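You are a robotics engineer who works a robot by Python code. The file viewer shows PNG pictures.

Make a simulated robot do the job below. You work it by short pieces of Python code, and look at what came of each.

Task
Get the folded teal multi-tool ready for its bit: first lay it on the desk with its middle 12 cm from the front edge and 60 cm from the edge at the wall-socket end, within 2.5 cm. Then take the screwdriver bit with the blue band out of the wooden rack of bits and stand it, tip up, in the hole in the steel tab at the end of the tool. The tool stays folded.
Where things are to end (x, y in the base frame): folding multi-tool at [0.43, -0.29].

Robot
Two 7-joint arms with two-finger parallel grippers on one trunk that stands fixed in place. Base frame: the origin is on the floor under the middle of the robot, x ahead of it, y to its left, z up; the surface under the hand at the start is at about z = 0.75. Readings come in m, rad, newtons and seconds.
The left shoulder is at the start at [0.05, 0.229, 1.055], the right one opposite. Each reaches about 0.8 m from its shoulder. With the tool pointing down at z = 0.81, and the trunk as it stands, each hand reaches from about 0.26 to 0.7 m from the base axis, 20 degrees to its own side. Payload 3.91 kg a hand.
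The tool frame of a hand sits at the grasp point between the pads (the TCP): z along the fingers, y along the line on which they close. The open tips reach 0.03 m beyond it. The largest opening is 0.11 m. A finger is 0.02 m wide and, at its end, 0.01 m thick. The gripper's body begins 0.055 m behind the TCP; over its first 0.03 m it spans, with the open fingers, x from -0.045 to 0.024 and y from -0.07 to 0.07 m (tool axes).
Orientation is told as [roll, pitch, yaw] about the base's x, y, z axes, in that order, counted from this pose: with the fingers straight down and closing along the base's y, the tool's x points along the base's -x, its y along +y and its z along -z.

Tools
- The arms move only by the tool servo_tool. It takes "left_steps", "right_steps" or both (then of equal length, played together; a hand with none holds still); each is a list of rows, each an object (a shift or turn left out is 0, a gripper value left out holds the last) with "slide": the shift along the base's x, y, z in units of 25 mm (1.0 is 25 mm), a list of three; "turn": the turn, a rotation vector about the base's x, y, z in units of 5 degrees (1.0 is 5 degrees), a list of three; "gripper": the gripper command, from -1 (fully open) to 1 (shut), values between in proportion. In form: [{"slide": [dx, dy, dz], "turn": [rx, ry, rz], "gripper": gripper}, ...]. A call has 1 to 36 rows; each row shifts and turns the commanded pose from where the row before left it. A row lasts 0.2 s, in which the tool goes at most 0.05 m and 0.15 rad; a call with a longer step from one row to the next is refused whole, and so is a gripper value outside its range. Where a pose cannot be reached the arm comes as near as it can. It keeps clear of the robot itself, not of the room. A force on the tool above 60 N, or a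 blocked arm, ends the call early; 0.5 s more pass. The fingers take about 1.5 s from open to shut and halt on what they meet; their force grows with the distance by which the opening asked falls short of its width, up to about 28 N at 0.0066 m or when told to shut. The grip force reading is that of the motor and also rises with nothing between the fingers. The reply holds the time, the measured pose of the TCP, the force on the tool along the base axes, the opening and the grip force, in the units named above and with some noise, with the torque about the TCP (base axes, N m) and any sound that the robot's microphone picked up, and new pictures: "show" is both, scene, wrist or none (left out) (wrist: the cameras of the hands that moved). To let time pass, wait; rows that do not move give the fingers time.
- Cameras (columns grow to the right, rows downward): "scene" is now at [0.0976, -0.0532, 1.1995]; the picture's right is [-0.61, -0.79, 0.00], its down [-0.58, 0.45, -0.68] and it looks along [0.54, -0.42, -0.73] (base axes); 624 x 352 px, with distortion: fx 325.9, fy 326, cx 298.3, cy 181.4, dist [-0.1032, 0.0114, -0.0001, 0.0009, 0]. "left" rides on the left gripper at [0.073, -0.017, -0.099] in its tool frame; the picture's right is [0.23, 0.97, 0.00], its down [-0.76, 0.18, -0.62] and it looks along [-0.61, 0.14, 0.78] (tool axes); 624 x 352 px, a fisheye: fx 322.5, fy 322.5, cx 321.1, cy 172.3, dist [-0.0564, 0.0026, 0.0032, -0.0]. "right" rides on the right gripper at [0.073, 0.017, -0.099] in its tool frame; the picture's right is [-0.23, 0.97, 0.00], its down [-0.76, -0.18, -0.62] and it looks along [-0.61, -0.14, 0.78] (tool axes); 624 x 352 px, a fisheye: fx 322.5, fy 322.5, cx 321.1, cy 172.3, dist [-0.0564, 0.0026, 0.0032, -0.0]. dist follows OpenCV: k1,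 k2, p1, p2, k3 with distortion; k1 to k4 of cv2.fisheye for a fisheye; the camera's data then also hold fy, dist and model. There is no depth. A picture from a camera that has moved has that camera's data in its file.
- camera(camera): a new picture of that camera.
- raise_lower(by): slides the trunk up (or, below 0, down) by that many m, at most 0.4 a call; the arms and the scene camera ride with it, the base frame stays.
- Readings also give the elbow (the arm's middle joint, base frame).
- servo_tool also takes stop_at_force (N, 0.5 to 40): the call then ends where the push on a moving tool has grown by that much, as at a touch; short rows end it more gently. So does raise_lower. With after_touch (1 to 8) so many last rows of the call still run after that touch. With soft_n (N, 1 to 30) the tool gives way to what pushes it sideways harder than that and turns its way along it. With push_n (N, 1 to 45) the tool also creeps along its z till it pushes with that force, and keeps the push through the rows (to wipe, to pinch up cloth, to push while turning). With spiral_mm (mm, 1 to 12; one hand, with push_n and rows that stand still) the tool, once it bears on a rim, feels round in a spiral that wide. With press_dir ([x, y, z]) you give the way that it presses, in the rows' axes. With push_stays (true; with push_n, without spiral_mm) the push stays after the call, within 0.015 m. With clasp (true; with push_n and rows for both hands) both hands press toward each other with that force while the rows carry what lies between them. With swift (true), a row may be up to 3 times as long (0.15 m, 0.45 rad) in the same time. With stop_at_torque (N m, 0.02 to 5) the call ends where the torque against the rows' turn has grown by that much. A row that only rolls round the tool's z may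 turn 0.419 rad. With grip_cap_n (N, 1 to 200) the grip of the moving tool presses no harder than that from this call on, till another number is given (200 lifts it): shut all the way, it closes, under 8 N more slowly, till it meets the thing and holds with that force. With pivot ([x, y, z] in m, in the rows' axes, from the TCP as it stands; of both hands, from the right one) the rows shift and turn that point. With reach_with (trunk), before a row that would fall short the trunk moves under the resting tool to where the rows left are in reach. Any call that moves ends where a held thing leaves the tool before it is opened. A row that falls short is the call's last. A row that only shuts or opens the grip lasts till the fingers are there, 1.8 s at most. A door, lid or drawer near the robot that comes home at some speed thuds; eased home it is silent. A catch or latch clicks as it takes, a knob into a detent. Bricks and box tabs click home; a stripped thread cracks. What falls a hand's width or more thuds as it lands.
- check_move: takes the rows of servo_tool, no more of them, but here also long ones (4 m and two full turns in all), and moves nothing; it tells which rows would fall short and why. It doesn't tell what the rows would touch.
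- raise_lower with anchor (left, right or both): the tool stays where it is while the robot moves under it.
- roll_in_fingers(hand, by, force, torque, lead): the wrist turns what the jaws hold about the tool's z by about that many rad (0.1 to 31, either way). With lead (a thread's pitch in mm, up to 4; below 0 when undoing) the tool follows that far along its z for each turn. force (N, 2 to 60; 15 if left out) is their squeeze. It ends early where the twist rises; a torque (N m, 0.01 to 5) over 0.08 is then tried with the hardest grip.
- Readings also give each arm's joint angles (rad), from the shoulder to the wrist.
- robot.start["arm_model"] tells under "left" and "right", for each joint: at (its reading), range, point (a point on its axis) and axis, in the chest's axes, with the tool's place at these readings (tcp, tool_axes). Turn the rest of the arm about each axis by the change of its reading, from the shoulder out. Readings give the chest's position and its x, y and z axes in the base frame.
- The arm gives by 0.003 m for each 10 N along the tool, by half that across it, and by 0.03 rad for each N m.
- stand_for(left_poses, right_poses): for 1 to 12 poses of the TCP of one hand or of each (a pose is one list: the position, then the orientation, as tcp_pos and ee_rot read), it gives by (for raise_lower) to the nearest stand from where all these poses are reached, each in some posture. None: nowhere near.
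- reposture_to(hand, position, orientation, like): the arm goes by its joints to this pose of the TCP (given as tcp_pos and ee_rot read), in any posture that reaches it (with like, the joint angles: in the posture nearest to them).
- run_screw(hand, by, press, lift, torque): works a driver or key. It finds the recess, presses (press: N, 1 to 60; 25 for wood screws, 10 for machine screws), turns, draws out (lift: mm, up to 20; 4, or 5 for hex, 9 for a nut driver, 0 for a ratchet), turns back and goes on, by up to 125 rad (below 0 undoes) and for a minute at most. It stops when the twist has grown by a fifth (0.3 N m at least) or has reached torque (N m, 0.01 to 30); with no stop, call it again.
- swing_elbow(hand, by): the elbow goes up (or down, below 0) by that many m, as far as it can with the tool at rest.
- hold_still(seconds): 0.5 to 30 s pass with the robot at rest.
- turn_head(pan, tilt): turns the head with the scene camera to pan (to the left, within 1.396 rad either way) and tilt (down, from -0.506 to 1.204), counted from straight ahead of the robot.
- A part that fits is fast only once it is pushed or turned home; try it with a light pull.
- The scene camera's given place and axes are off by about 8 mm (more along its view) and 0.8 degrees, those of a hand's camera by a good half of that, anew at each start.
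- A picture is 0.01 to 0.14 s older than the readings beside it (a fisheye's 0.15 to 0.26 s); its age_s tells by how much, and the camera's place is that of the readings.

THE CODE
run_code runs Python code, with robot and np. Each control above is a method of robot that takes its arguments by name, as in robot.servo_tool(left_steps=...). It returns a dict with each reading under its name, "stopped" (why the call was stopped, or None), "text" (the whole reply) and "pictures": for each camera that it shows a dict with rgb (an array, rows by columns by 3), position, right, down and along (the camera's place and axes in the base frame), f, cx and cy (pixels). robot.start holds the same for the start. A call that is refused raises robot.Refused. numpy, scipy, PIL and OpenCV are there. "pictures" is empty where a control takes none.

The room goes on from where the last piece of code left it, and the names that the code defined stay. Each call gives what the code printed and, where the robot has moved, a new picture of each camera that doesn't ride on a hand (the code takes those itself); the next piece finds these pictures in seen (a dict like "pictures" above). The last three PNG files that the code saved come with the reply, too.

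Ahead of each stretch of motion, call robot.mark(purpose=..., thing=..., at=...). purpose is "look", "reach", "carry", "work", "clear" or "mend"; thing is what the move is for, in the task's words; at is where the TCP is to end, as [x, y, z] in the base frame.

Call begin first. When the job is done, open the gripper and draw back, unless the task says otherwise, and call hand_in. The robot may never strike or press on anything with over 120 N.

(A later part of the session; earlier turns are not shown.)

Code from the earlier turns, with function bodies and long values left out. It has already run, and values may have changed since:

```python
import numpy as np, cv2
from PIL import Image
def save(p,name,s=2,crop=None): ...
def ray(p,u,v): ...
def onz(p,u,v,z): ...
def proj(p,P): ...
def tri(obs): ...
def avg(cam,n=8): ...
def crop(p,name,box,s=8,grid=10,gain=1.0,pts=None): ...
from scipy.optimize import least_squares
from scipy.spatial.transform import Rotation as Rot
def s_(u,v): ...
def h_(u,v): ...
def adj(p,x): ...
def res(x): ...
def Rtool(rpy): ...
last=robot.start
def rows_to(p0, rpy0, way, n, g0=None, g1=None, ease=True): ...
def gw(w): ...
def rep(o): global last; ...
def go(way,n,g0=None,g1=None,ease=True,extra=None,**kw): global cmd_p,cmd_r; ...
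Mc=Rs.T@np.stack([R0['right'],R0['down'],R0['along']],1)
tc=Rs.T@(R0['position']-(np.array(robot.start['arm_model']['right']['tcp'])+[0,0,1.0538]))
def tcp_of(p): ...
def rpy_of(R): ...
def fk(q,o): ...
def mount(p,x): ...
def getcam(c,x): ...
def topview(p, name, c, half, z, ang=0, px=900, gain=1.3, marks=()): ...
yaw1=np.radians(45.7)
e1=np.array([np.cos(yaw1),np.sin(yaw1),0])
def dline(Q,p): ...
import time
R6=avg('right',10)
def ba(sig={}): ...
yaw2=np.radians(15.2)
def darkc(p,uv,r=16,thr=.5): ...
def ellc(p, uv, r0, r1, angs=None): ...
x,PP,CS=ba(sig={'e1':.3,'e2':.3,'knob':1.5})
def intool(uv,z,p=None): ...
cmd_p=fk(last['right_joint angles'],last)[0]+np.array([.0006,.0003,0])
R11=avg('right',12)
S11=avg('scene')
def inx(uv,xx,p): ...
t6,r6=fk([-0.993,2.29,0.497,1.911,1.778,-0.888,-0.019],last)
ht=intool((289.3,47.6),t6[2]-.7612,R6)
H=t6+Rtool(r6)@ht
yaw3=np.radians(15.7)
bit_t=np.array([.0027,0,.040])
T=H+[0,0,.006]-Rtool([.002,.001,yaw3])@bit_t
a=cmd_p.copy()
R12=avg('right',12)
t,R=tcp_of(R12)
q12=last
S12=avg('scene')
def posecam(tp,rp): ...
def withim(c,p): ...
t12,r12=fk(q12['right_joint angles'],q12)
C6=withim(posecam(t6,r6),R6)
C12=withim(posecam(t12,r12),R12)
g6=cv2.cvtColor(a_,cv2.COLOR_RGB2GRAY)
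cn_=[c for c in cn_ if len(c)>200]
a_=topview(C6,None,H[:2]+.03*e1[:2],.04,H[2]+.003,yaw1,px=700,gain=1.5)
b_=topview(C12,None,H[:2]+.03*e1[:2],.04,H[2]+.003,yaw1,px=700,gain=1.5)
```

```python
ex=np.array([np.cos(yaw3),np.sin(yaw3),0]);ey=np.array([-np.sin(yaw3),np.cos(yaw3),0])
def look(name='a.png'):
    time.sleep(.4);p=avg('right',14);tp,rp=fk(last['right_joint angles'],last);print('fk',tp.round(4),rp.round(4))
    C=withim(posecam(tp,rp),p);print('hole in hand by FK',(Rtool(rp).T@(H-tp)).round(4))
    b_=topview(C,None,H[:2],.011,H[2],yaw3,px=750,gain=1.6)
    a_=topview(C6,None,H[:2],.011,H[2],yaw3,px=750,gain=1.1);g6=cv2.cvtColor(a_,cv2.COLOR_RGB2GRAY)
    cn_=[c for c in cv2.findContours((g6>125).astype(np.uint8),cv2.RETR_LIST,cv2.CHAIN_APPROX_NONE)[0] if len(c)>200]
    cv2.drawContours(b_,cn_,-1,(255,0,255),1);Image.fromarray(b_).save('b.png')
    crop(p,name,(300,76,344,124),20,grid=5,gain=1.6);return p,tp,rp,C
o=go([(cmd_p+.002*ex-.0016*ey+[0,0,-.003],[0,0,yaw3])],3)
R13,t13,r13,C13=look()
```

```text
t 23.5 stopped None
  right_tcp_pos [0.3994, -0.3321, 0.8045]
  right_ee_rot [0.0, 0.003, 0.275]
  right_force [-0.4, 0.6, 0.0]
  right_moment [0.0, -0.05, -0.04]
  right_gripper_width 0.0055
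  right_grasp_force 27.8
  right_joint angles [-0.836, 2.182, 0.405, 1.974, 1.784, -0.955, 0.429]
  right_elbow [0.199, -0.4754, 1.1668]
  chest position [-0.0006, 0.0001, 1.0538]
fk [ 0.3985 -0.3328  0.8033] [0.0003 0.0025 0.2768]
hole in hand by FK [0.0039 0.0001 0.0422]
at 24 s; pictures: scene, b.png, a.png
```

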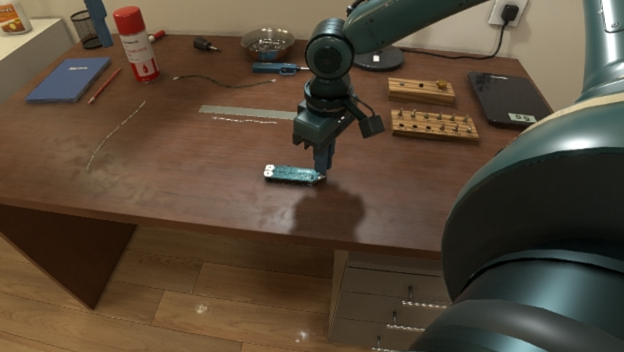

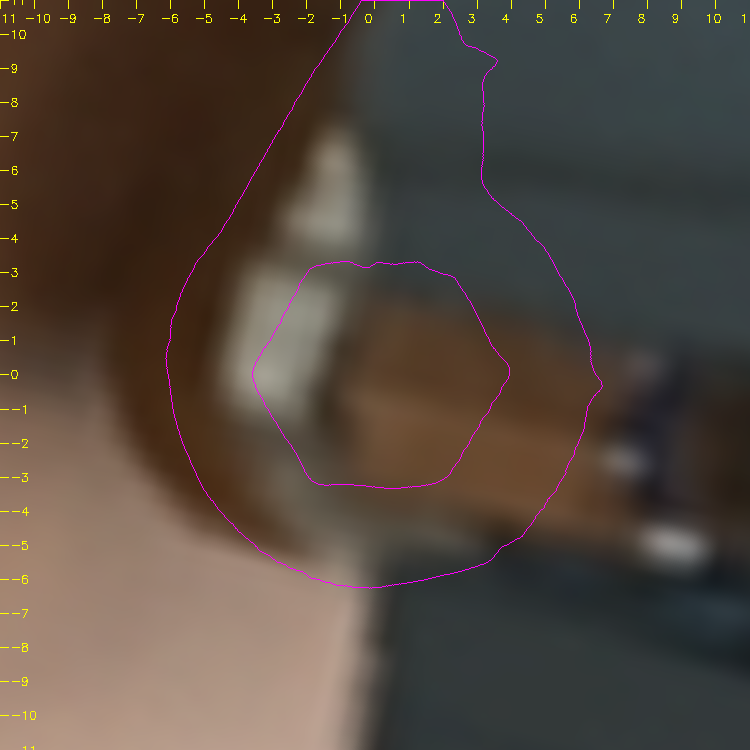

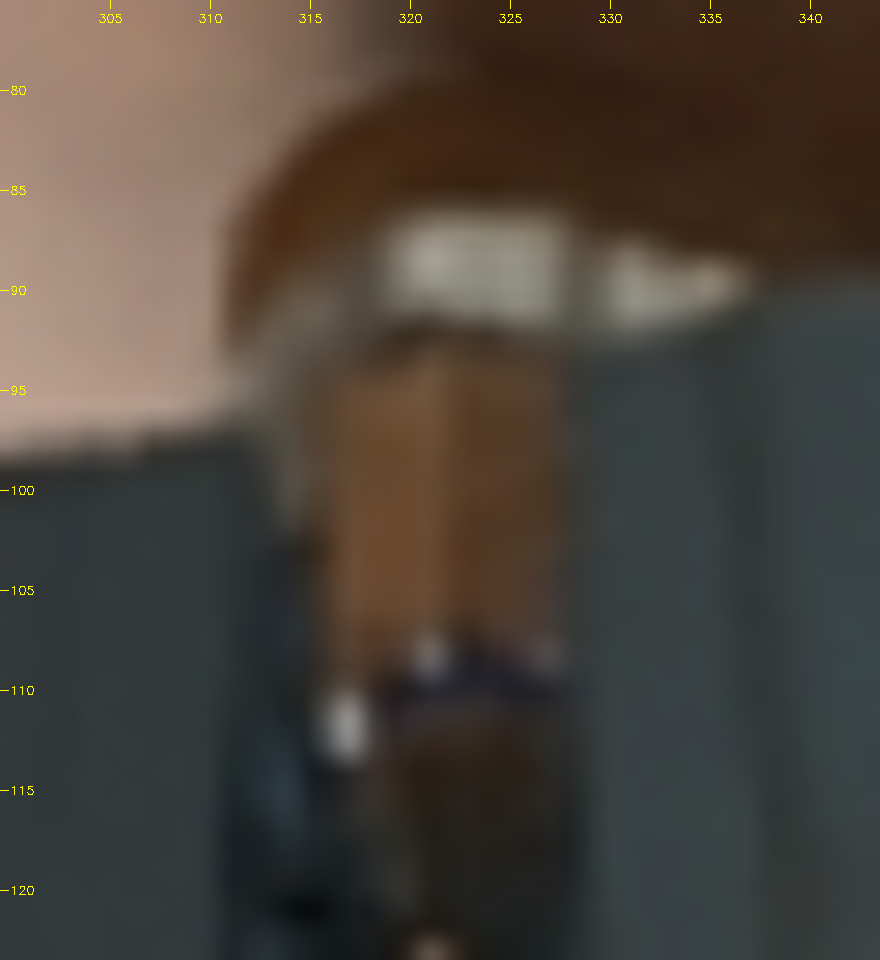

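```python
from scipy.ndimage import gaussian_filter, map_coordinates, binary_erosion
def hp(p,s1=.8,s2=4):
    g=np.log(p['rgbf'].mean(2)+10);return gaussian_filter(g,s1)-gaussian_filter(g,s2)
def rays(C,U):
    K=np.array([[C['f'],0,C['cx']],[0,C['fy'],C['cy']],[0,0,1.]])
    n=cv2.fisheye.undistortPoints(U.reshape(-1,1,2).astype(float),K,np.array(C['dist'],float).reshape(4,1))[:,0]
    return C['along']+n[:,:1]*C['right']+n[:,1:]*C['down']
def polymask(P):
    m=np.zeros((352,624),np.uint8);cv2.fillPoly(m,[np.array(P,np.int32)],1);return m>0
ZT=.7468
mdesk=polymask([(70,5),(290,5),(280,95),(250,190),(235,228),(110,235),(40,200),(70,150)])|polymask([(410,85),(500,30),(545,90),(555,165),(470,183)])
mtool=polymask([(368,108),(377,108),(440,185),(443,192),(405,197),(390,175),(382,140)])
def register(Cref,tp,rp,p,masks,x0=np.zeros(6)):
    A=hp(Cref);B=hp(p);W=[];V=[];wt=[]
    for m,z,w in masks:
        vv,uu=np.nonzero(m);d=rays(Cref,np.stack([uu,vv],1));W.append(Cref['position']+d*((z-Cref['position'][2])/d[:,2:3]));V.append(A[vv,uu]);wt.append(np.full(len(uu),w))
    W=np.vstack(W);V=np.concatenate(V);wt=np.concatenate(wt)
    def f(y):
        uv=proj(posecam(tp+y[:3],rp+y[3:]),W)
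        return np.r_[(map_coordinates(B,[uv[:,1],uv[:,0]],order=3,mode='nearest')-V)*wt,y[3:]*3]
    o=least_squares(f,x0+1e-5,loss='soft_l1',f_scale=.02,x_scale=[.001]*3+[.004]*3,diff_step=None,jac=lambda y:np.stack([(f(y+h)-f(y-h))/(2*np.linalg.norm(h)) for h in np.diag([5e-5]*3+[3e-4]*3)],1))
    return o.x,o.cost
MS=[(mdesk,ZT,1),(mtool,H[2]+.003,.5)]
y,c=register(C12,t13,r13,R13,MS,np.r_[-.0015*ex,0,0,0]);print(y.round(5),c)
H12=t12+Rtool(r12)@np.array([.0006,-.0013,.04463])
tt,rr=t13+y[:3],r13+y[3:];print('true move',tt-t12,rr-r12,'hole in hand',Rtool(rr).T@(H12-tt))
print('ring front R12',intool((321.5,87.2),.04463,R12),' R13',intool((323.5,86.1),tt[2]-H[2],R12))
print('bit corner',inx((321.7,92.8),.0063,R11),inx((321.7,107.3),.0063,R11))
def overlay(p,tt,rr,name='b.png'):
    C=withim(posecam(tt,rr),p);b_=topview(C,None,H12[:2],.011,H[2],yaw3,px=750,gain=1.6)
    a_=topview(C6,None,H[:2],.011,H[2],yaw3,px=750,gain=1.1);g6=cv2.cvtColor(a_,cv2.COLOR_RGB2GRAY)
    cn_=[c for c in cv2.findContours((g6>125).astype(np.uint8),cv2.RETR_LIST,cv2.CHAIN_APPROX_NONE)[0] if len(c)>200]
    cv2.drawContours(b_,cn_,-1,(255,0,255),1)
    if name: Image.fromarray(b_).save(name)
    return b_
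Image.fromarray(np.hstack([overlay(R12,t12,r12,None),overlay(R13,tt,rr,None)])).save('b.png')
```

```text
[-2.25e-03 -2.00e-05  6.80e-04  1.26e-03 -2.22e-03 -9.10e-04] 1.2111275934308436
true move [ 0.0013704  -0.00090553 -0.00174807] [ 0.00058064 -0.00163068  0.00084658] hole in hand [ 1.74626750e-03 -7.79930041e-05  4.28824158e-02]
ring front R12 [0.00672465 0.00014035 0.04463   ]  R13 [0.00783353 0.00137907 0.0428829 ]
bit corner [0.0063     0.00014966 0.03895974] [0.0063     0.00015137 0.02399163]
at 24 s; pictures: b.png
```

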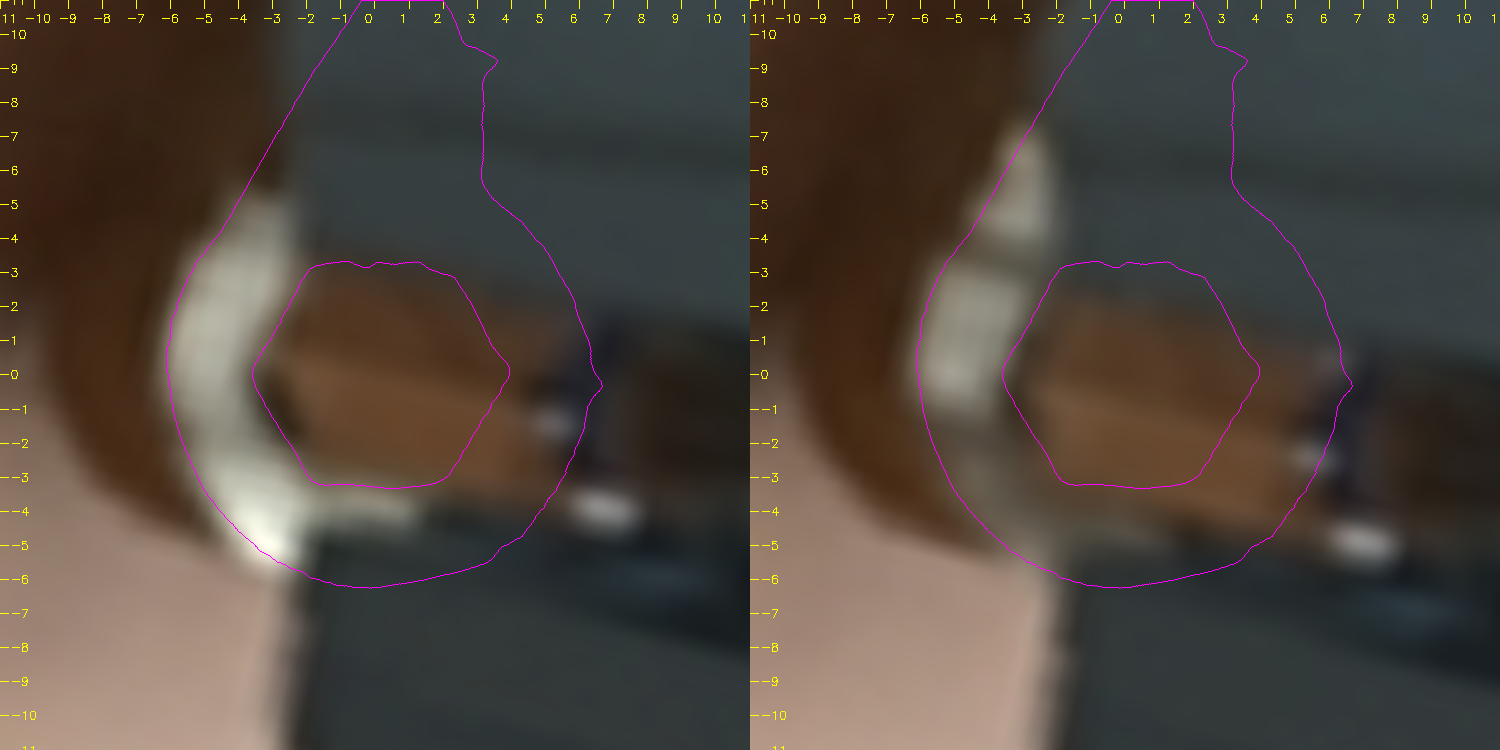

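```python
def measure(x0=None):
    time.sleep(.4);p=avg('right',14);tp,rp=fk(last['right_joint angles'],last)
    best=None
    for s in ([np.zeros(6)] if x0 is None else [x0,np.zeros(6)]):
        y,c=register(C12,tp,rp,p,MS,s)
        if best is None or c<best[1]: best=(y,c)
    y,c=best;tt,rr=tp+y[:3],rp+y[3:]
    print('fk',tp.round(4),'corr',y.round(4),'cost',round(c,3),'rpy',rr.round(4));print('hole in hand mm',(1000*Rtool(rr).T@(H12-tt)).round(2))
    overlay(p,tt,rr);crop(p,'a.png',(300,76,344,124),20,grid=5,gain=1.6)
    return p,tt,rr,y
o=robot.servo_tool(right_steps=[{'slide':((.0007*ex-.0002*ey+[0,0,-.0012])/.025).tolist()},{'slide':[0,0,-.0012/.025]}],stop_at_force=2.5);rep(o)
R14,t14,r14,y=measure(y)
```

```text
t 24.3 stopped None
  right_tcp_pos [0.4005, -0.3338, 0.8021]
  right_ee_rot [0.0, 0.001, 0.275]
  right_force [-0.3, -0.2, -0.6]
  right_moment [0.01, -0.01, 0.0]
  right_gripper_width 0.0055
  right_grasp_force 28.1
  right_joint angles [-0.845, 2.183, 0.405, 1.969, 1.782, -0.948, 0.429]
  right_elbow [0.1972, -0.4802, 1.1642]
  chest position [-0.0007, 0.0001, 1.0538]
fk [ 0.399  -0.3334  0.8006] corr [ 0.0001 -0.0001  0.0004 -0.     -0.0014  0.001 ] cost 1.602 rpy [0.0014 0.0006 0.2757]
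hole in hand mm [ 4.25  1.38 39.88]
at 24 s; pictures: scene, b.png, a.png
```

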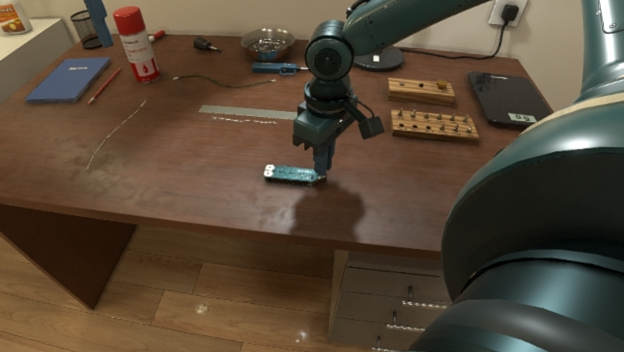

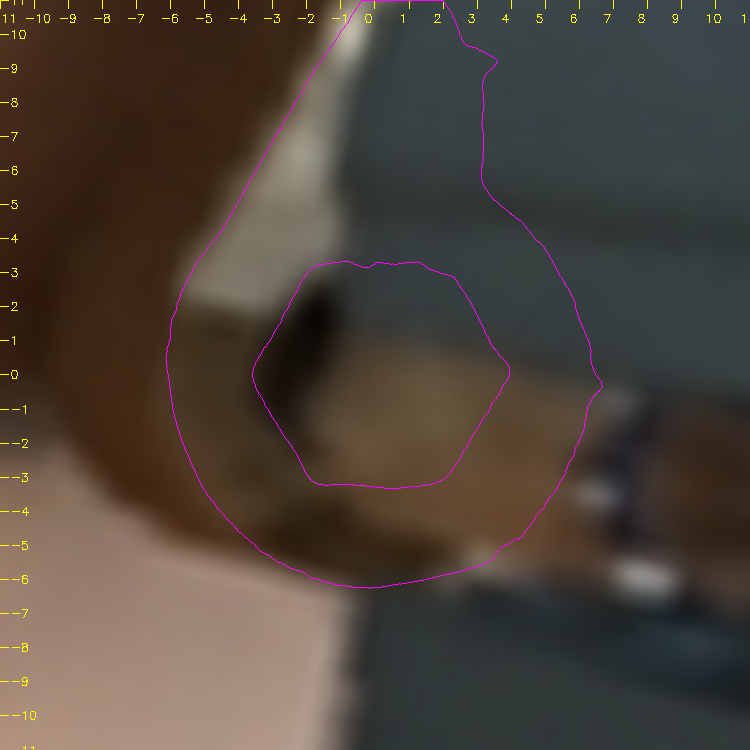

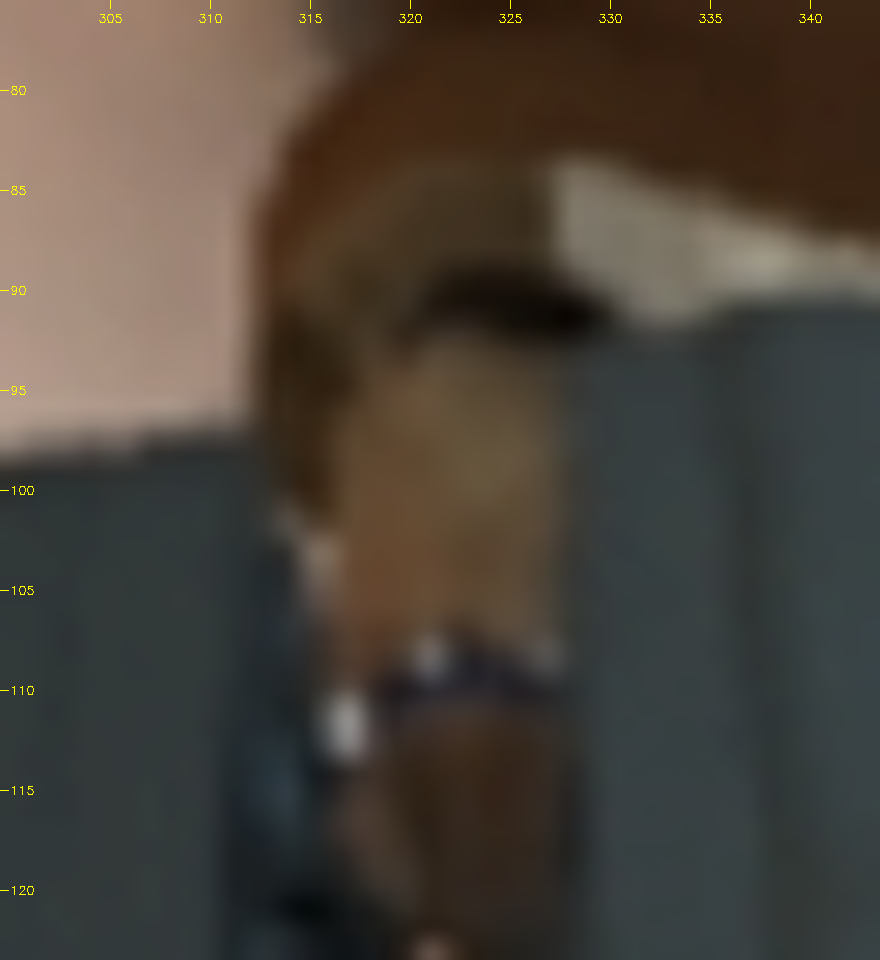

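```python
print(R14['age_s'])
still={'slide':[0,0,0]}
d=(-.0020*ex+.0013*ey)/.025
o=robot.servo_tool(right_steps=[{'slide':(d/2).tolist()},{'slide':(d/2).tolist()},still,still],stop_at_force=2.5);rep(o)
R15,t15,r15,y=measure()
```

```text
0.237
t 25.3 stopped None
  right_tcp_pos [0.3969, -0.3331, 0.8011]
  right_ee_rot [0.0, 0.001, 0.275]
  right_force [-0.2, -0.8, 0.1]
  right_moment [0.0, 0.0, 0.03]
  right_gripper_width 0.0055
  right_grasp_force 28.1
  right_joint angles [-0.843, 2.183, 0.403, 1.976, 1.777, -0.946, 0.436]
  right_elbow [0.1972, -0.4802, 1.1642]
  chest position [-0.0007, 0.0001, 1.0538]
fk [ 0.3977 -0.3323  0.8004] corr [-0.0004  0.      0.      0.0012 -0.0035  0.0008] cost 1.996 rpy [ 0.0019 -0.002   0.2762]
hole in hand mm [ 2.94 -0.27 39.29]
at 25 s; pictures: scene, b.png, a.png
```

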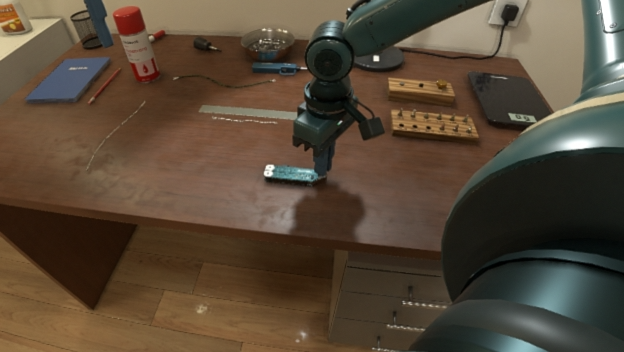

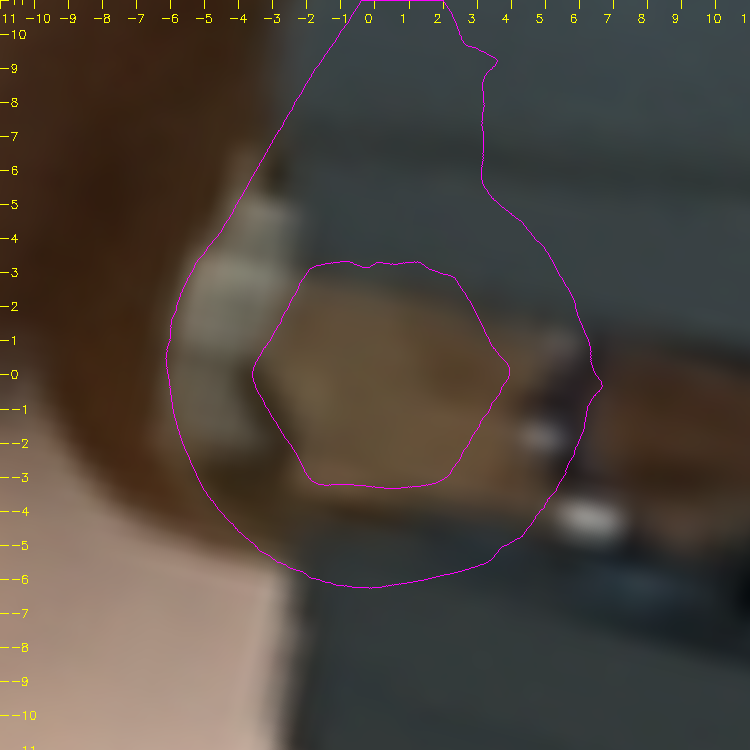

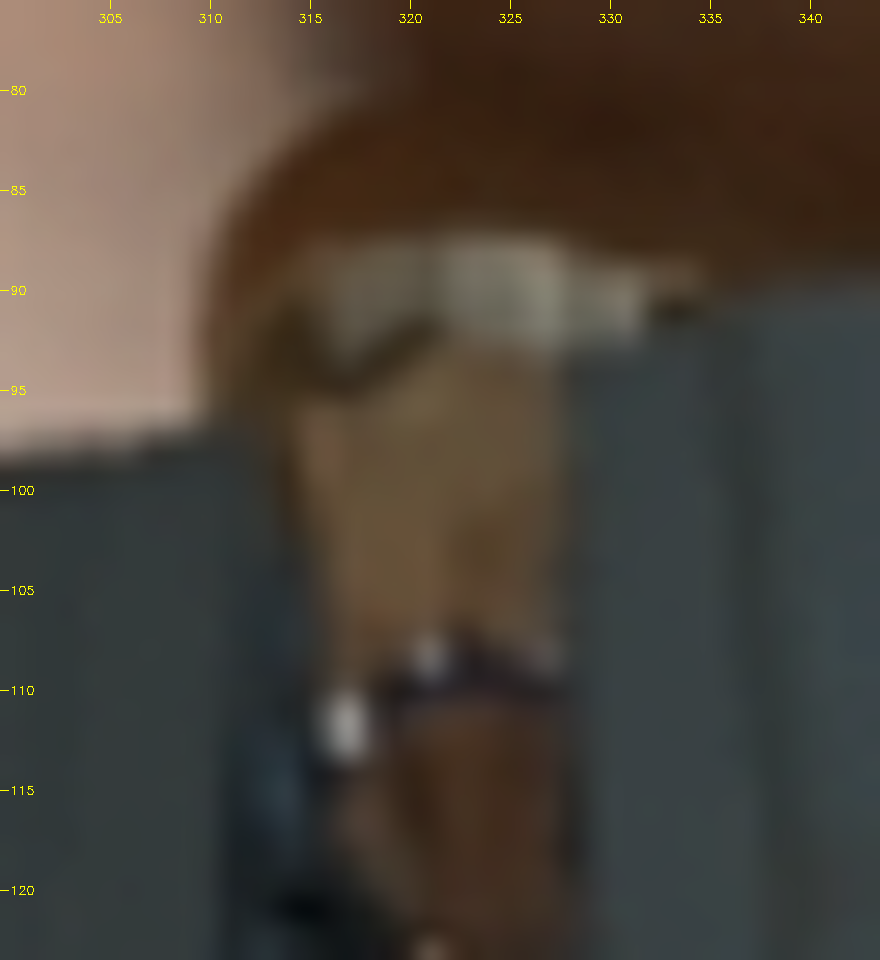

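```python
robot.mark(purpose='carry',thing='screwdriver bit with the blue band',at=[.3975,-.3327,.794])
rows=[{'slide':((-.00035*ey+[0,0,-.0004])/.025).tolist()}]+[{'slide':[0,0,-.0006/.025]} for i in range(10)]+[still]
o=robot.servo_tool(right_steps=rows,stop_at_force=3.0);rep(o)
R16,t16,r16,y=measure()
```

```text
t 26.8 stopped stopped in row 5 (right hand): the force on the tool changed by as much as was asked; the commanded pose now lies on the row's line, as far along as the tool got
  right_tcp_pos [0.397, -0.3329, 0.8017]
  right_ee_rot [0.0, 0.001, 0.275]
  right_force [0.3, 0.7, -0.2]
  right_moment [-0.01, -0.01, 0.05]
  right_gripper_width 0.0055
  right_grasp_force 28.2
  right_joint angles [-0.84, 2.18, 0.4, 1.977, 1.777, -0.948, 0.435]
  right_elbow [0.2005, -0.4785, 1.1646]
  chest position [-0.0007, 0.0001, 1.0538]
fk [ 0.3968 -0.3333  0.8004] corr [-0.0002  0.0001 -0.      0.0015 -0.0055  0.0028] cost 2.055 rpy [ 0.0022 -0.0026  0.2766]
hole in hand mm [ 2.15  0.39 39.3 ]
at 27 s; pictures: scene, b.png, a.png
```

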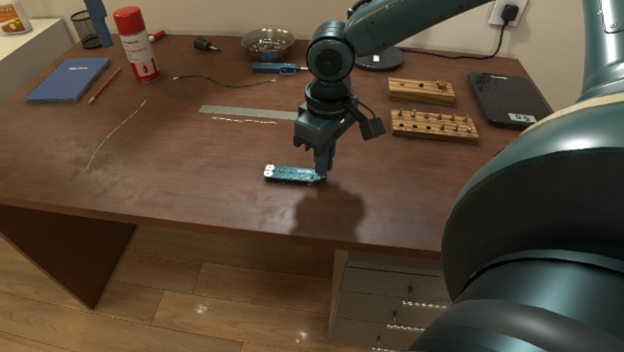

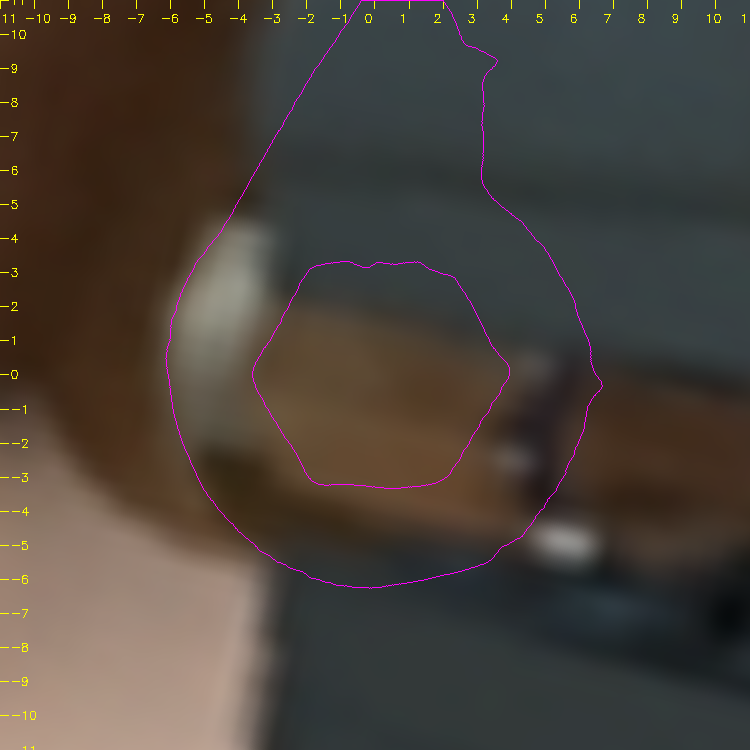

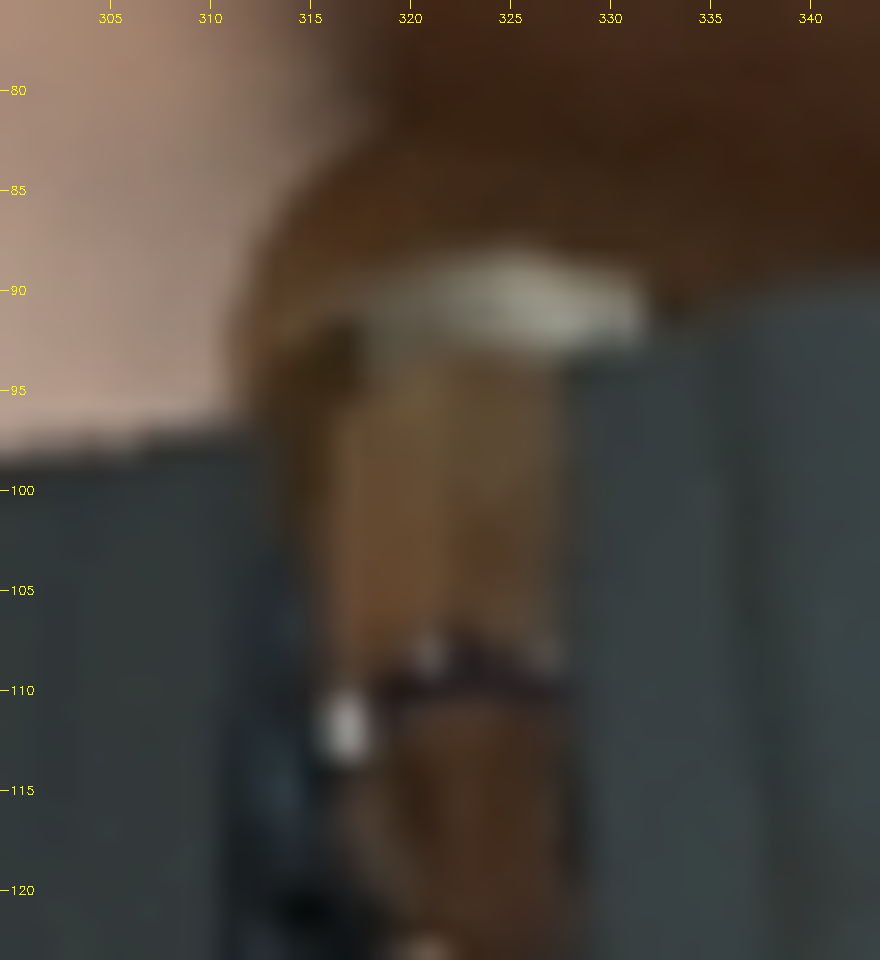

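```python
robot.mark(purpose='work',thing='screwdriver bit with the blue band',at=[.3972,-.3329,.794])
o=robot.servo_tool(right_steps=[still]*3,push_n=5,spiral_mm=1.5);rep(o);print(o['text'][-500:])
R17,t17,r17,y=measure()
save(R17,'r.png',2)
```

```text
t 43.8 stopped None
  right_tcp_pos [0.3989, -0.3334, 0.8013]
  right_ee_rot [0.004, 0.002, 0.291]
  right_force [-0.9, 1.7, 3.8]
  right_moment [0.04, 0.01, -0.03]
  right_gripper_width 0.0055
  right_grasp_force 28.3
  right_joint angles [-0.843, 2.178, 0.401, 1.97, 1.782, -0.944, 0.408]
  right_elbow [0.1971, -0.48, 1.1625]
  chest position [-0.0009, 0.0004, 1.0538]
.01, -0.03]
right_gripper_width: 0.0055
right_grasp_force: 28.3
right_joint angles: [-0.843, 2.178, 0.401, 1.97, 1.782, -0.944, 0.408]
right_elbow: [0.1971, -0.48, 1.1625]
right joints allow a turn about the tool's z of: [2.793, -3.491]
the right tool went since the first touch: [0.0015, -0.0006, 0.0]
trunk travel left (down, up): [-0.275, 0.228]
chest position: [-0.0009, 0.0004, 1.0538]
chest axes: [[1.0, 0.0, 0.0003], [0.0, 1.0, -0.0004], [-0.0003, 0.0004, 1.0]]
head pan, tilt: [-0.661, 0.826]
fk [ 0.3983 -0.3339  0.8002] corr [-0.      0.0007 -0.      0.0001 -0.0042 -0.0294] cost 5.402 rpy [ 0.005  -0.0048  0.2618]
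hole in hand mm [ 3.77  0.64 39.04]
at 44 s; pictures: scene, b.png, a.png, r.png
```

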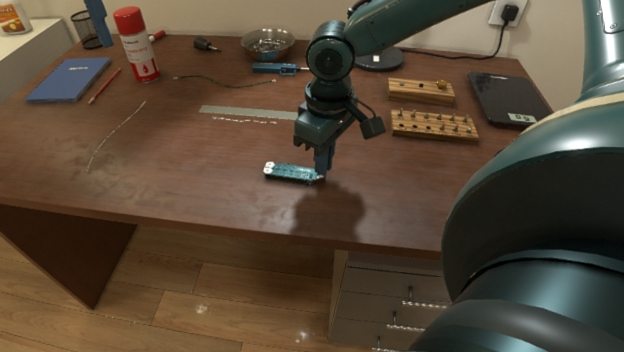

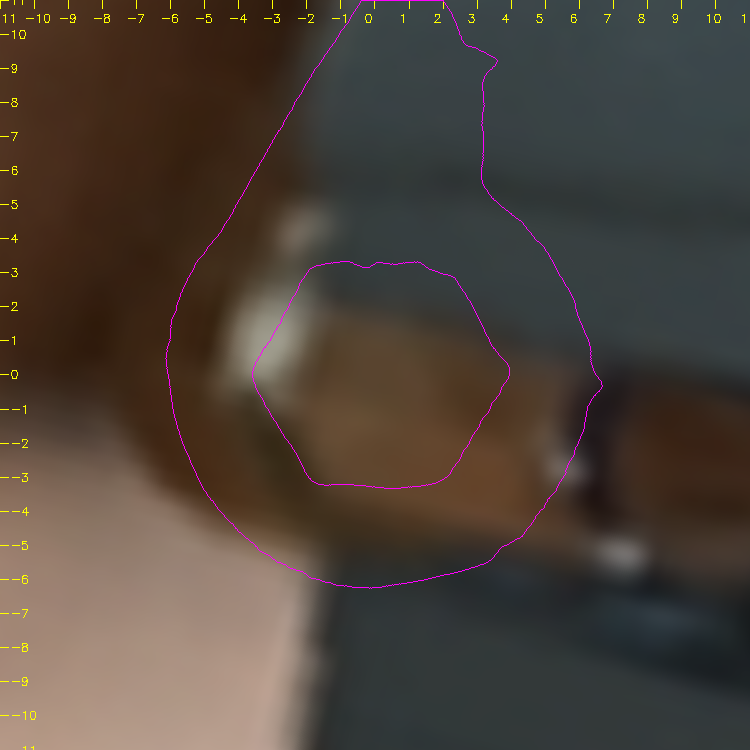

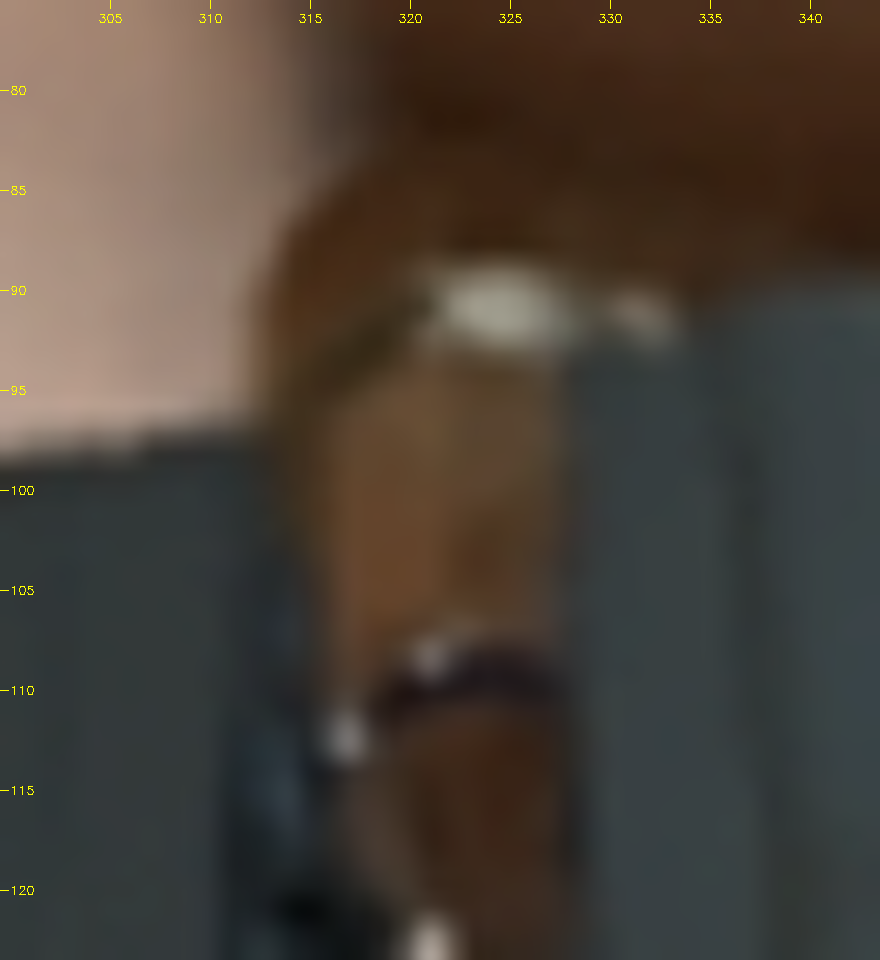

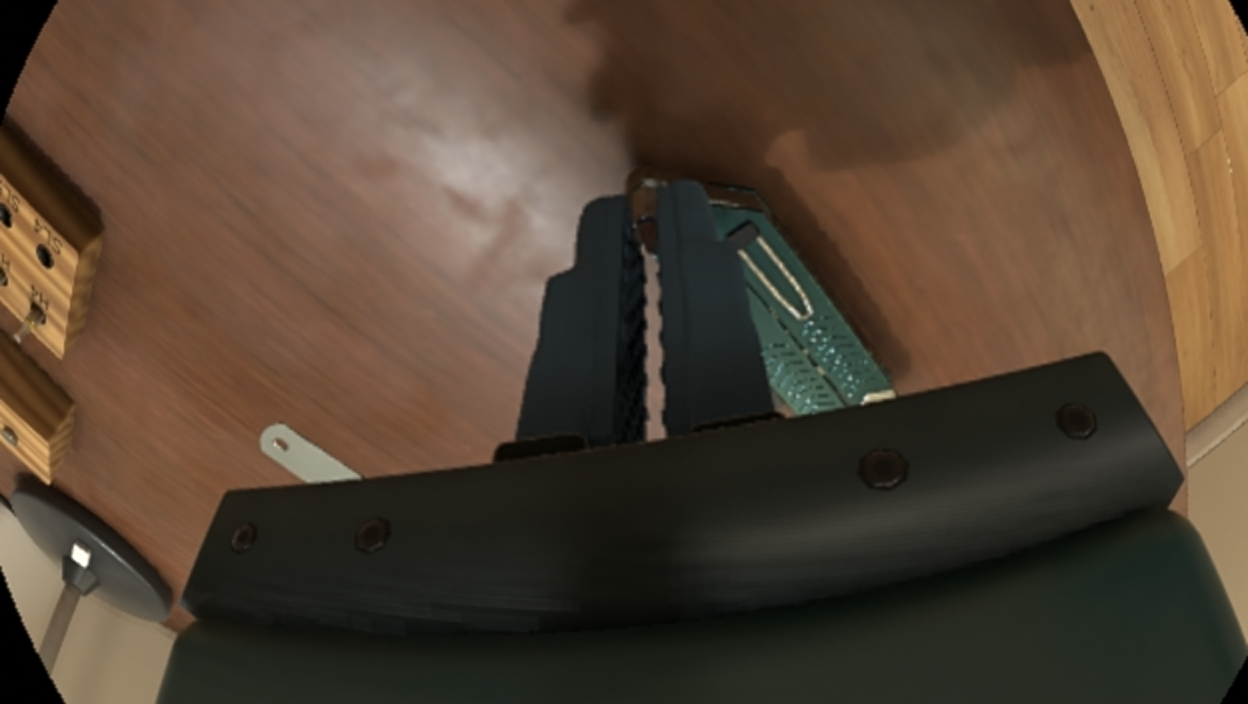

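```python
robot.mark(purpose='mend',thing='screwdriver bit with the blue band',at=[.3983,-.3335,.803])
o=robot.servo_tool(right_steps=[{'slide':[0,0,.0015/.025]},{'slide':[0,0,.0015/.025]},still,still]);rep(o)
R18=avg('right',14);t18,r18=fk(last['right_joint angles'],last);print(t18,r18)
S18=avg('scene')
save(R18,'r.png',2);crop(R18,'a.png',(300,76,344,124),20,grid=5,gain=1.6)
C18=withim(posecam(t18,r18),R18);C15=withim(posecam(t15,r15),R15)
a_=topview(C15,None,H[:2]+.045*e1[:2],.055,H[2]+.003,yaw1,px=750,gain=1.5);b_=topview(C18,None,H[:2]+.045*e1[:2],.055,H[2]+.003,yaw1,px=750,gain=1.5)
Image.fromarray(np.vstack([a_[150:520],b_[150:520]])).save('b.png')
print('desk only',register(C15,t18,r18,R18,[(mdesk,ZT,1)]))
```

```text
t 44.6 stopped None
  right_tcp_pos [0.3984, -0.3341, 0.8027]
  right_ee_rot [0.003, 0.001, 0.277]
  right_force [1.0, -0.2, -0.4]
  right_moment [0.04, -0.01, 0.03]
  right_gripper_width 0.0055
  right_grasp_force 28.1
  right_joint angles [-0.834, 2.176, 0.396, 1.974, 1.782, -0.948, 0.426]
  right_elbow [0.1969, -0.4793, 1.1638]
  chest position [-0.0007, 0.0001, 1.0538]
[ 0.39747772 -0.33484583  0.80146792] [0.00339183 0.00048466 0.27303941]
desk only (array([ 3.17781035e-06,  5.10219484e-04, -1.09207161e-04,  1.06777191e-03,
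       -2.77668669e-03,  1.30395169e-03]), np.float64(0.5515881276317378))
at 45 s; pictures: scene, r.png, a.png, b.png
```

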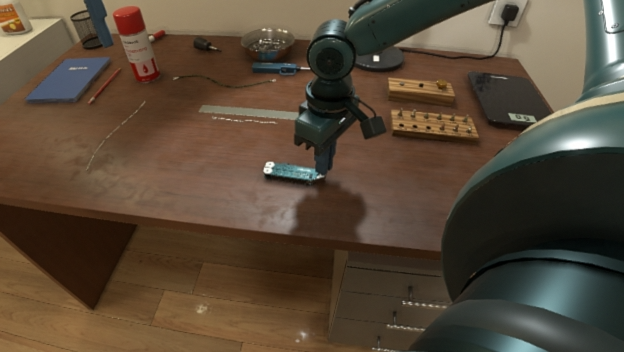

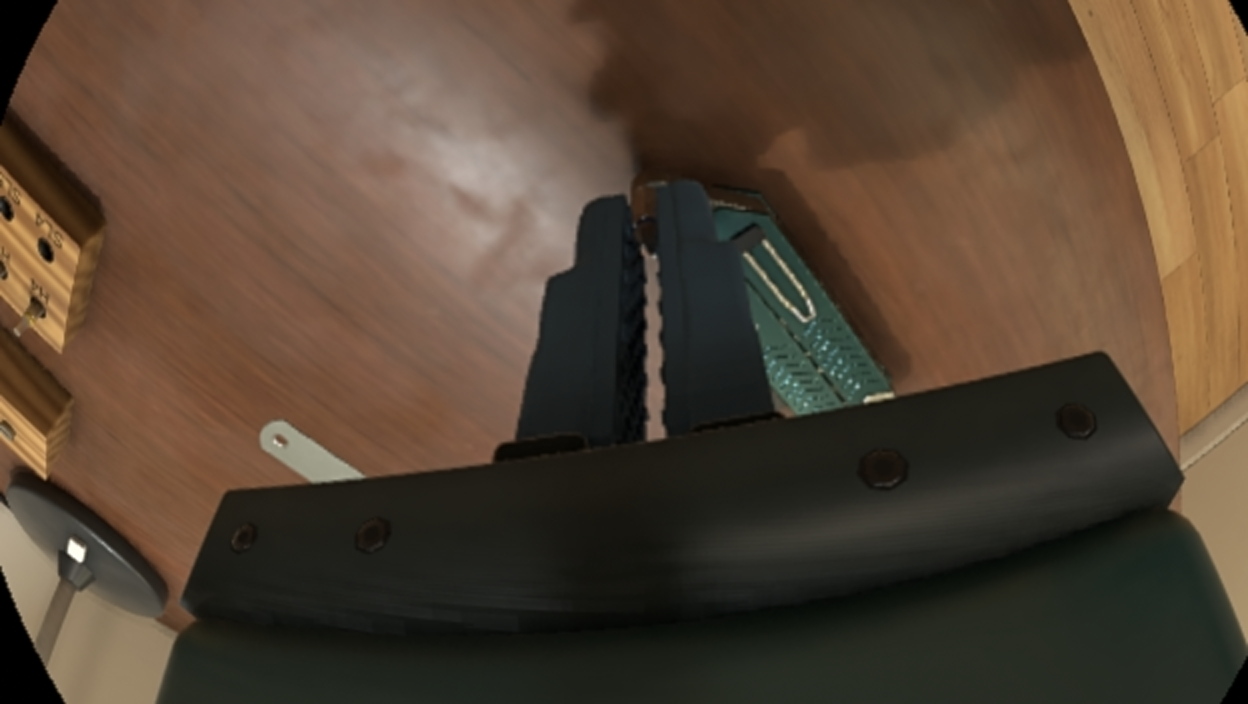

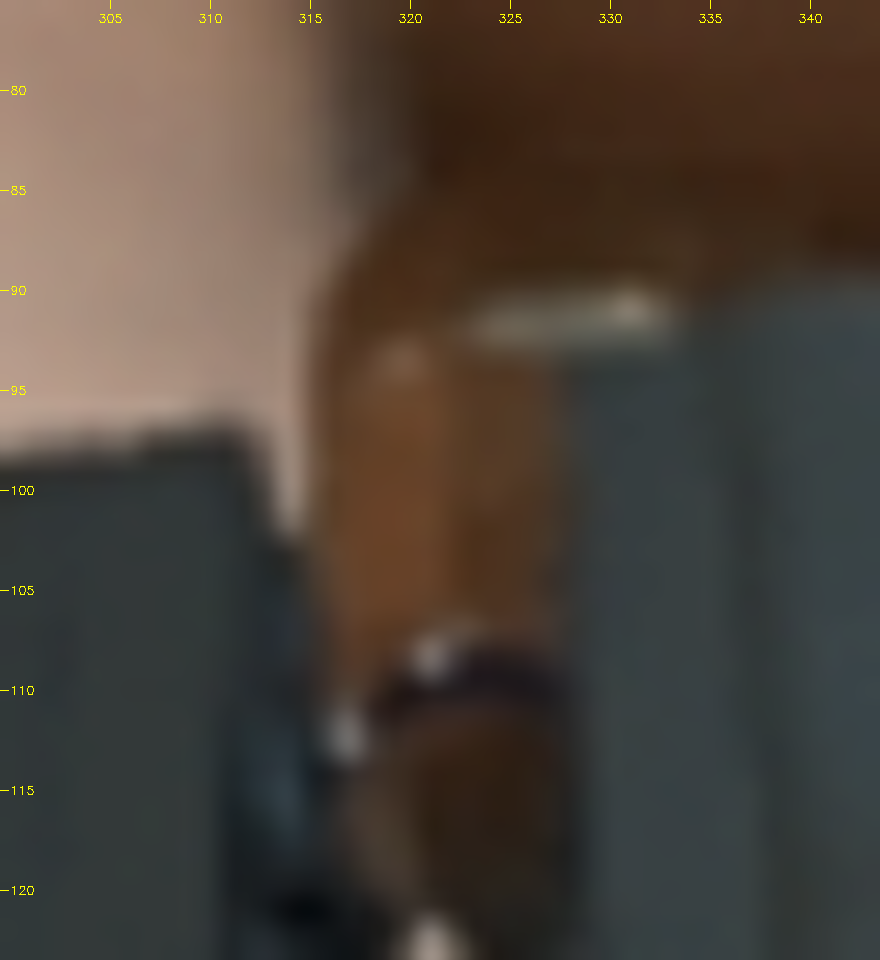

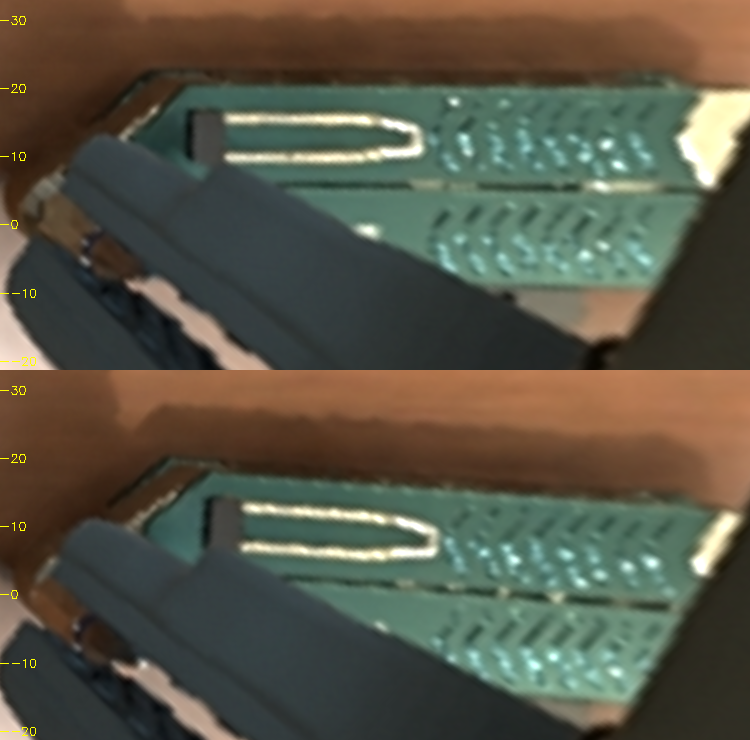

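```python
HC=H12+.0002*ex   # true middle of the hex in the reference pictures
C14=withim(posecam(t14,r14),R14)
def toolmasks(dv=0):
    m1=polymask([(362,106),(377,99),(440,183),(443,192),(415,197),(392,170),(380,135),(372,118)])
    m2=polymask([(305,93),(307,80),(322,76),(340,80),(352,86),(380,90),(390,106),(378,104),(357,98),(352,88),(335,87),(318,86),(311,93)])
    return m1,m2
def regtool(Cref,C,x0,w2=2.):
    A=hp(Cref,.8,3);B=hp(C,.8,3);W=[];V=[];wt=[]
    for m,z,w in zip(toolmasks(),(H[2]+.003,H[2]-.008),(1,w2)):
        vv,uu=np.nonzero(m);d=rays(Cref,np.stack([uu,vv],1));W.append(Cref['position']+d*((z-Cref['position'][2])/d[:,2:3]));V.append(A[vv,uu]);wt.append(np.full(len(uu),w))
    W=np.vstack(W);V=np.concatenate(V);wt=np.concatenate(wt)
    def f(y):
        Q=(W-HC)@Rot.from_rotvec([0,0,y[2]]).as_matrix().T+HC+[y[0],y[1],0];uv=proj(C,Q)
        return (map_coordinates(B,[uv[:,1],uv[:,0]],order=3,mode='nearest')-V)*wt
    o=least_squares(f,x0,loss='soft_l1',f_scale=.03,x_scale=[.001,.001,.02],jac=lambda y:np.stack([(f(y+h)-f(y-h))/(2*np.linalg.norm(h)) for h in np.diag([5e-5,5e-5,1e-3])],1))
    return o.x,o.cost
y,c=register(C15,t18,r18,R18,[(mdesk,ZT,1)]);tt,rr=t18+y[:3],r18+y[3:];C18=withim(posecam(tt,rr),R18)
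for w2 in (0,1,3):
    z,c=regtool(C15,C18,np.array([.003,0,-.055]),w2);print(w2,z.round(5),np.degrees(z[2]).round(2),round(c,2),(1000*Rtool(rr).T@(HC+[z[0],z[1],0]-tt)).round(2))
for nm,C in(('16',withim(posecam(t16,r16),R16)),('14',C14),('12',C12)):
    print(nm,regtool(C15,C,np.zeros(3)+1e-5,1)[0].round(5))
print(rr,r15)
im=R15['rgb'].copy()
for m in toolmasks():
    cv2.drawContours(im,cv2.findContours(m.astype(np.uint8),cv2.RETR_LIST,cv2.CHAIN_APPROX_NONE)[0],-1,(255,0,255),1)
crop({'rgb':im},'a.png',(295,65,455,210),6,gain=1.4)
```

```text
0 [ 0.00206  0.00096 -0.06815] -3.9 3.58 [ 0.15  2.   40.24]
1 [ 0.00206  0.00093 -0.06746] -3.87 4.55 [ 0.16  1.96 40.24]
3 [ 0.00209  0.00087 -0.06621] -3.79 7.29 [ 0.15  1.9  40.24]
16 [ 3.e-05  5.e-05 -6.e-04]
14 [-6.0e-05 -3.0e-05 -4.7e-04]
12 [ 6.00e-05 -2.00e-05  1.95e-03]
[ 0.00445961 -0.00229202  0.27434336] [ 0.0018722  -0.00202556  0.27624412]
at 45 s; pictures: a.png
```

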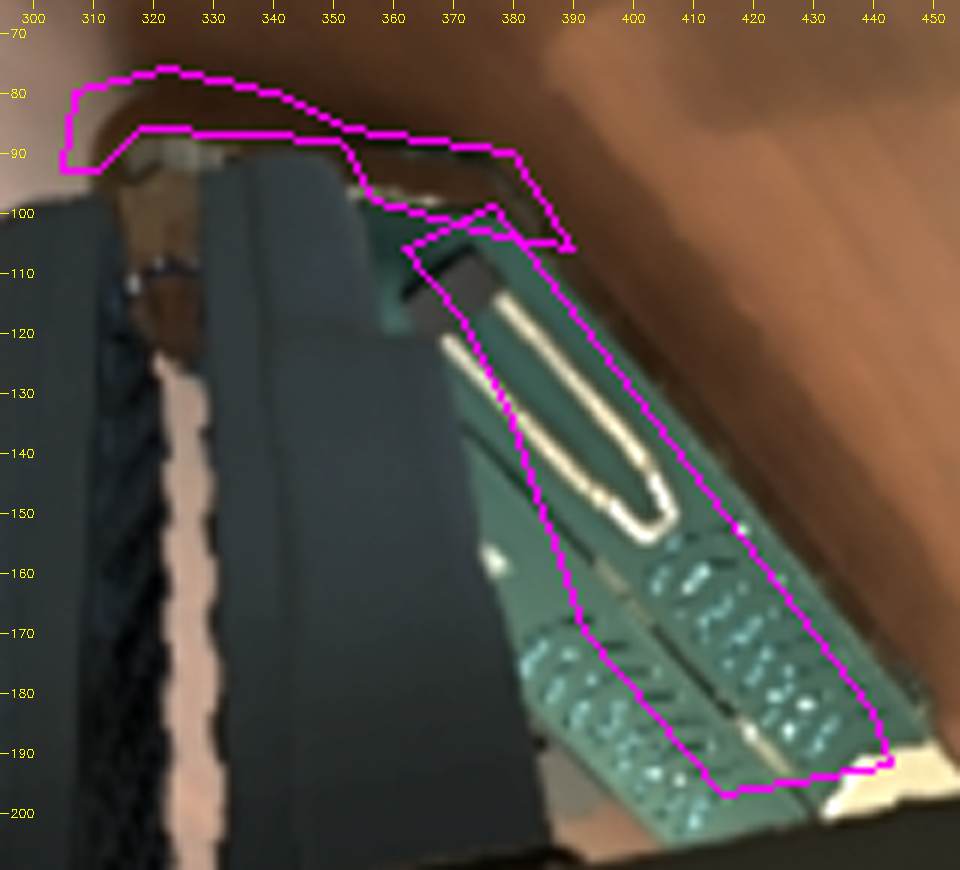

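```python
ims=[]
for p in (R11,R12,R14,R16,R17,R18):
    im=(255*(np.clip(p['rgbf'][86:134,310:334]*1.6,0,255)/255)**.7).astype(np.uint8)
    ims.append(cv2.resize(im,None,fx=10,fy=10,interpolation=cv2.INTER_CUBIC))
im=np.hstack(ims).copy()
for v in(93,108,123):
    for k in range(6): cv2.line(im,(k*240,int((v-86+.5)*10)),(k*240+40,int((v-86+.5)*10)),(255,255,0),1)
Image.fromarray(im).save('a.png')
for p in (R11,R12,R14,R16,R17,R18): print(p['rgbf'][118:130,321].mean(1).round(0),p['rgbf'][120:131,325].mean(1).round(0))
```

```text
[ 22.  21.  21.  22.  24.  52.  97. 142. 133.  95.  47.  35.] [ 21.  21.  20.  17.  15.  17.  40.  73. 111. 131. 136.]
[ 18.  19.  20.  20.  19.  37.  70. 103.  98.  71.  36.  29.] [ 19.  19.  19.  17.  15.  21.  49.  78. 100. 102. 101.]
[ 23.  24.  24.  23.  24.  47.  80. 107.  99.  71.  37.  29.] [ 25.  24.  23.  21.  18.  26.  62.  86.  89.  97. 101.]
[ 27.  29.  30.  29.  29.  51.  80. 101.  93.  68.  36.  29.] [ 30.  30.  29.  26.  24.  26.  56.  87. 108. 104. 102.]
[ 24.  27.  29.  40.  74.  98. 108. 103.  90.  65.  34.  27.] [ 28.  28.  27.  26.  23.  26.  50.  78. 101. 101. 101.]
[ 22.  25.  25.  34.  69.  88. 100. 109.  99.  72.  38.  30.] [ 21.  21.  20.  18.  16.  18.  33.  67. 106. 102.  99.]
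at 45 s; pictures: a.png
```

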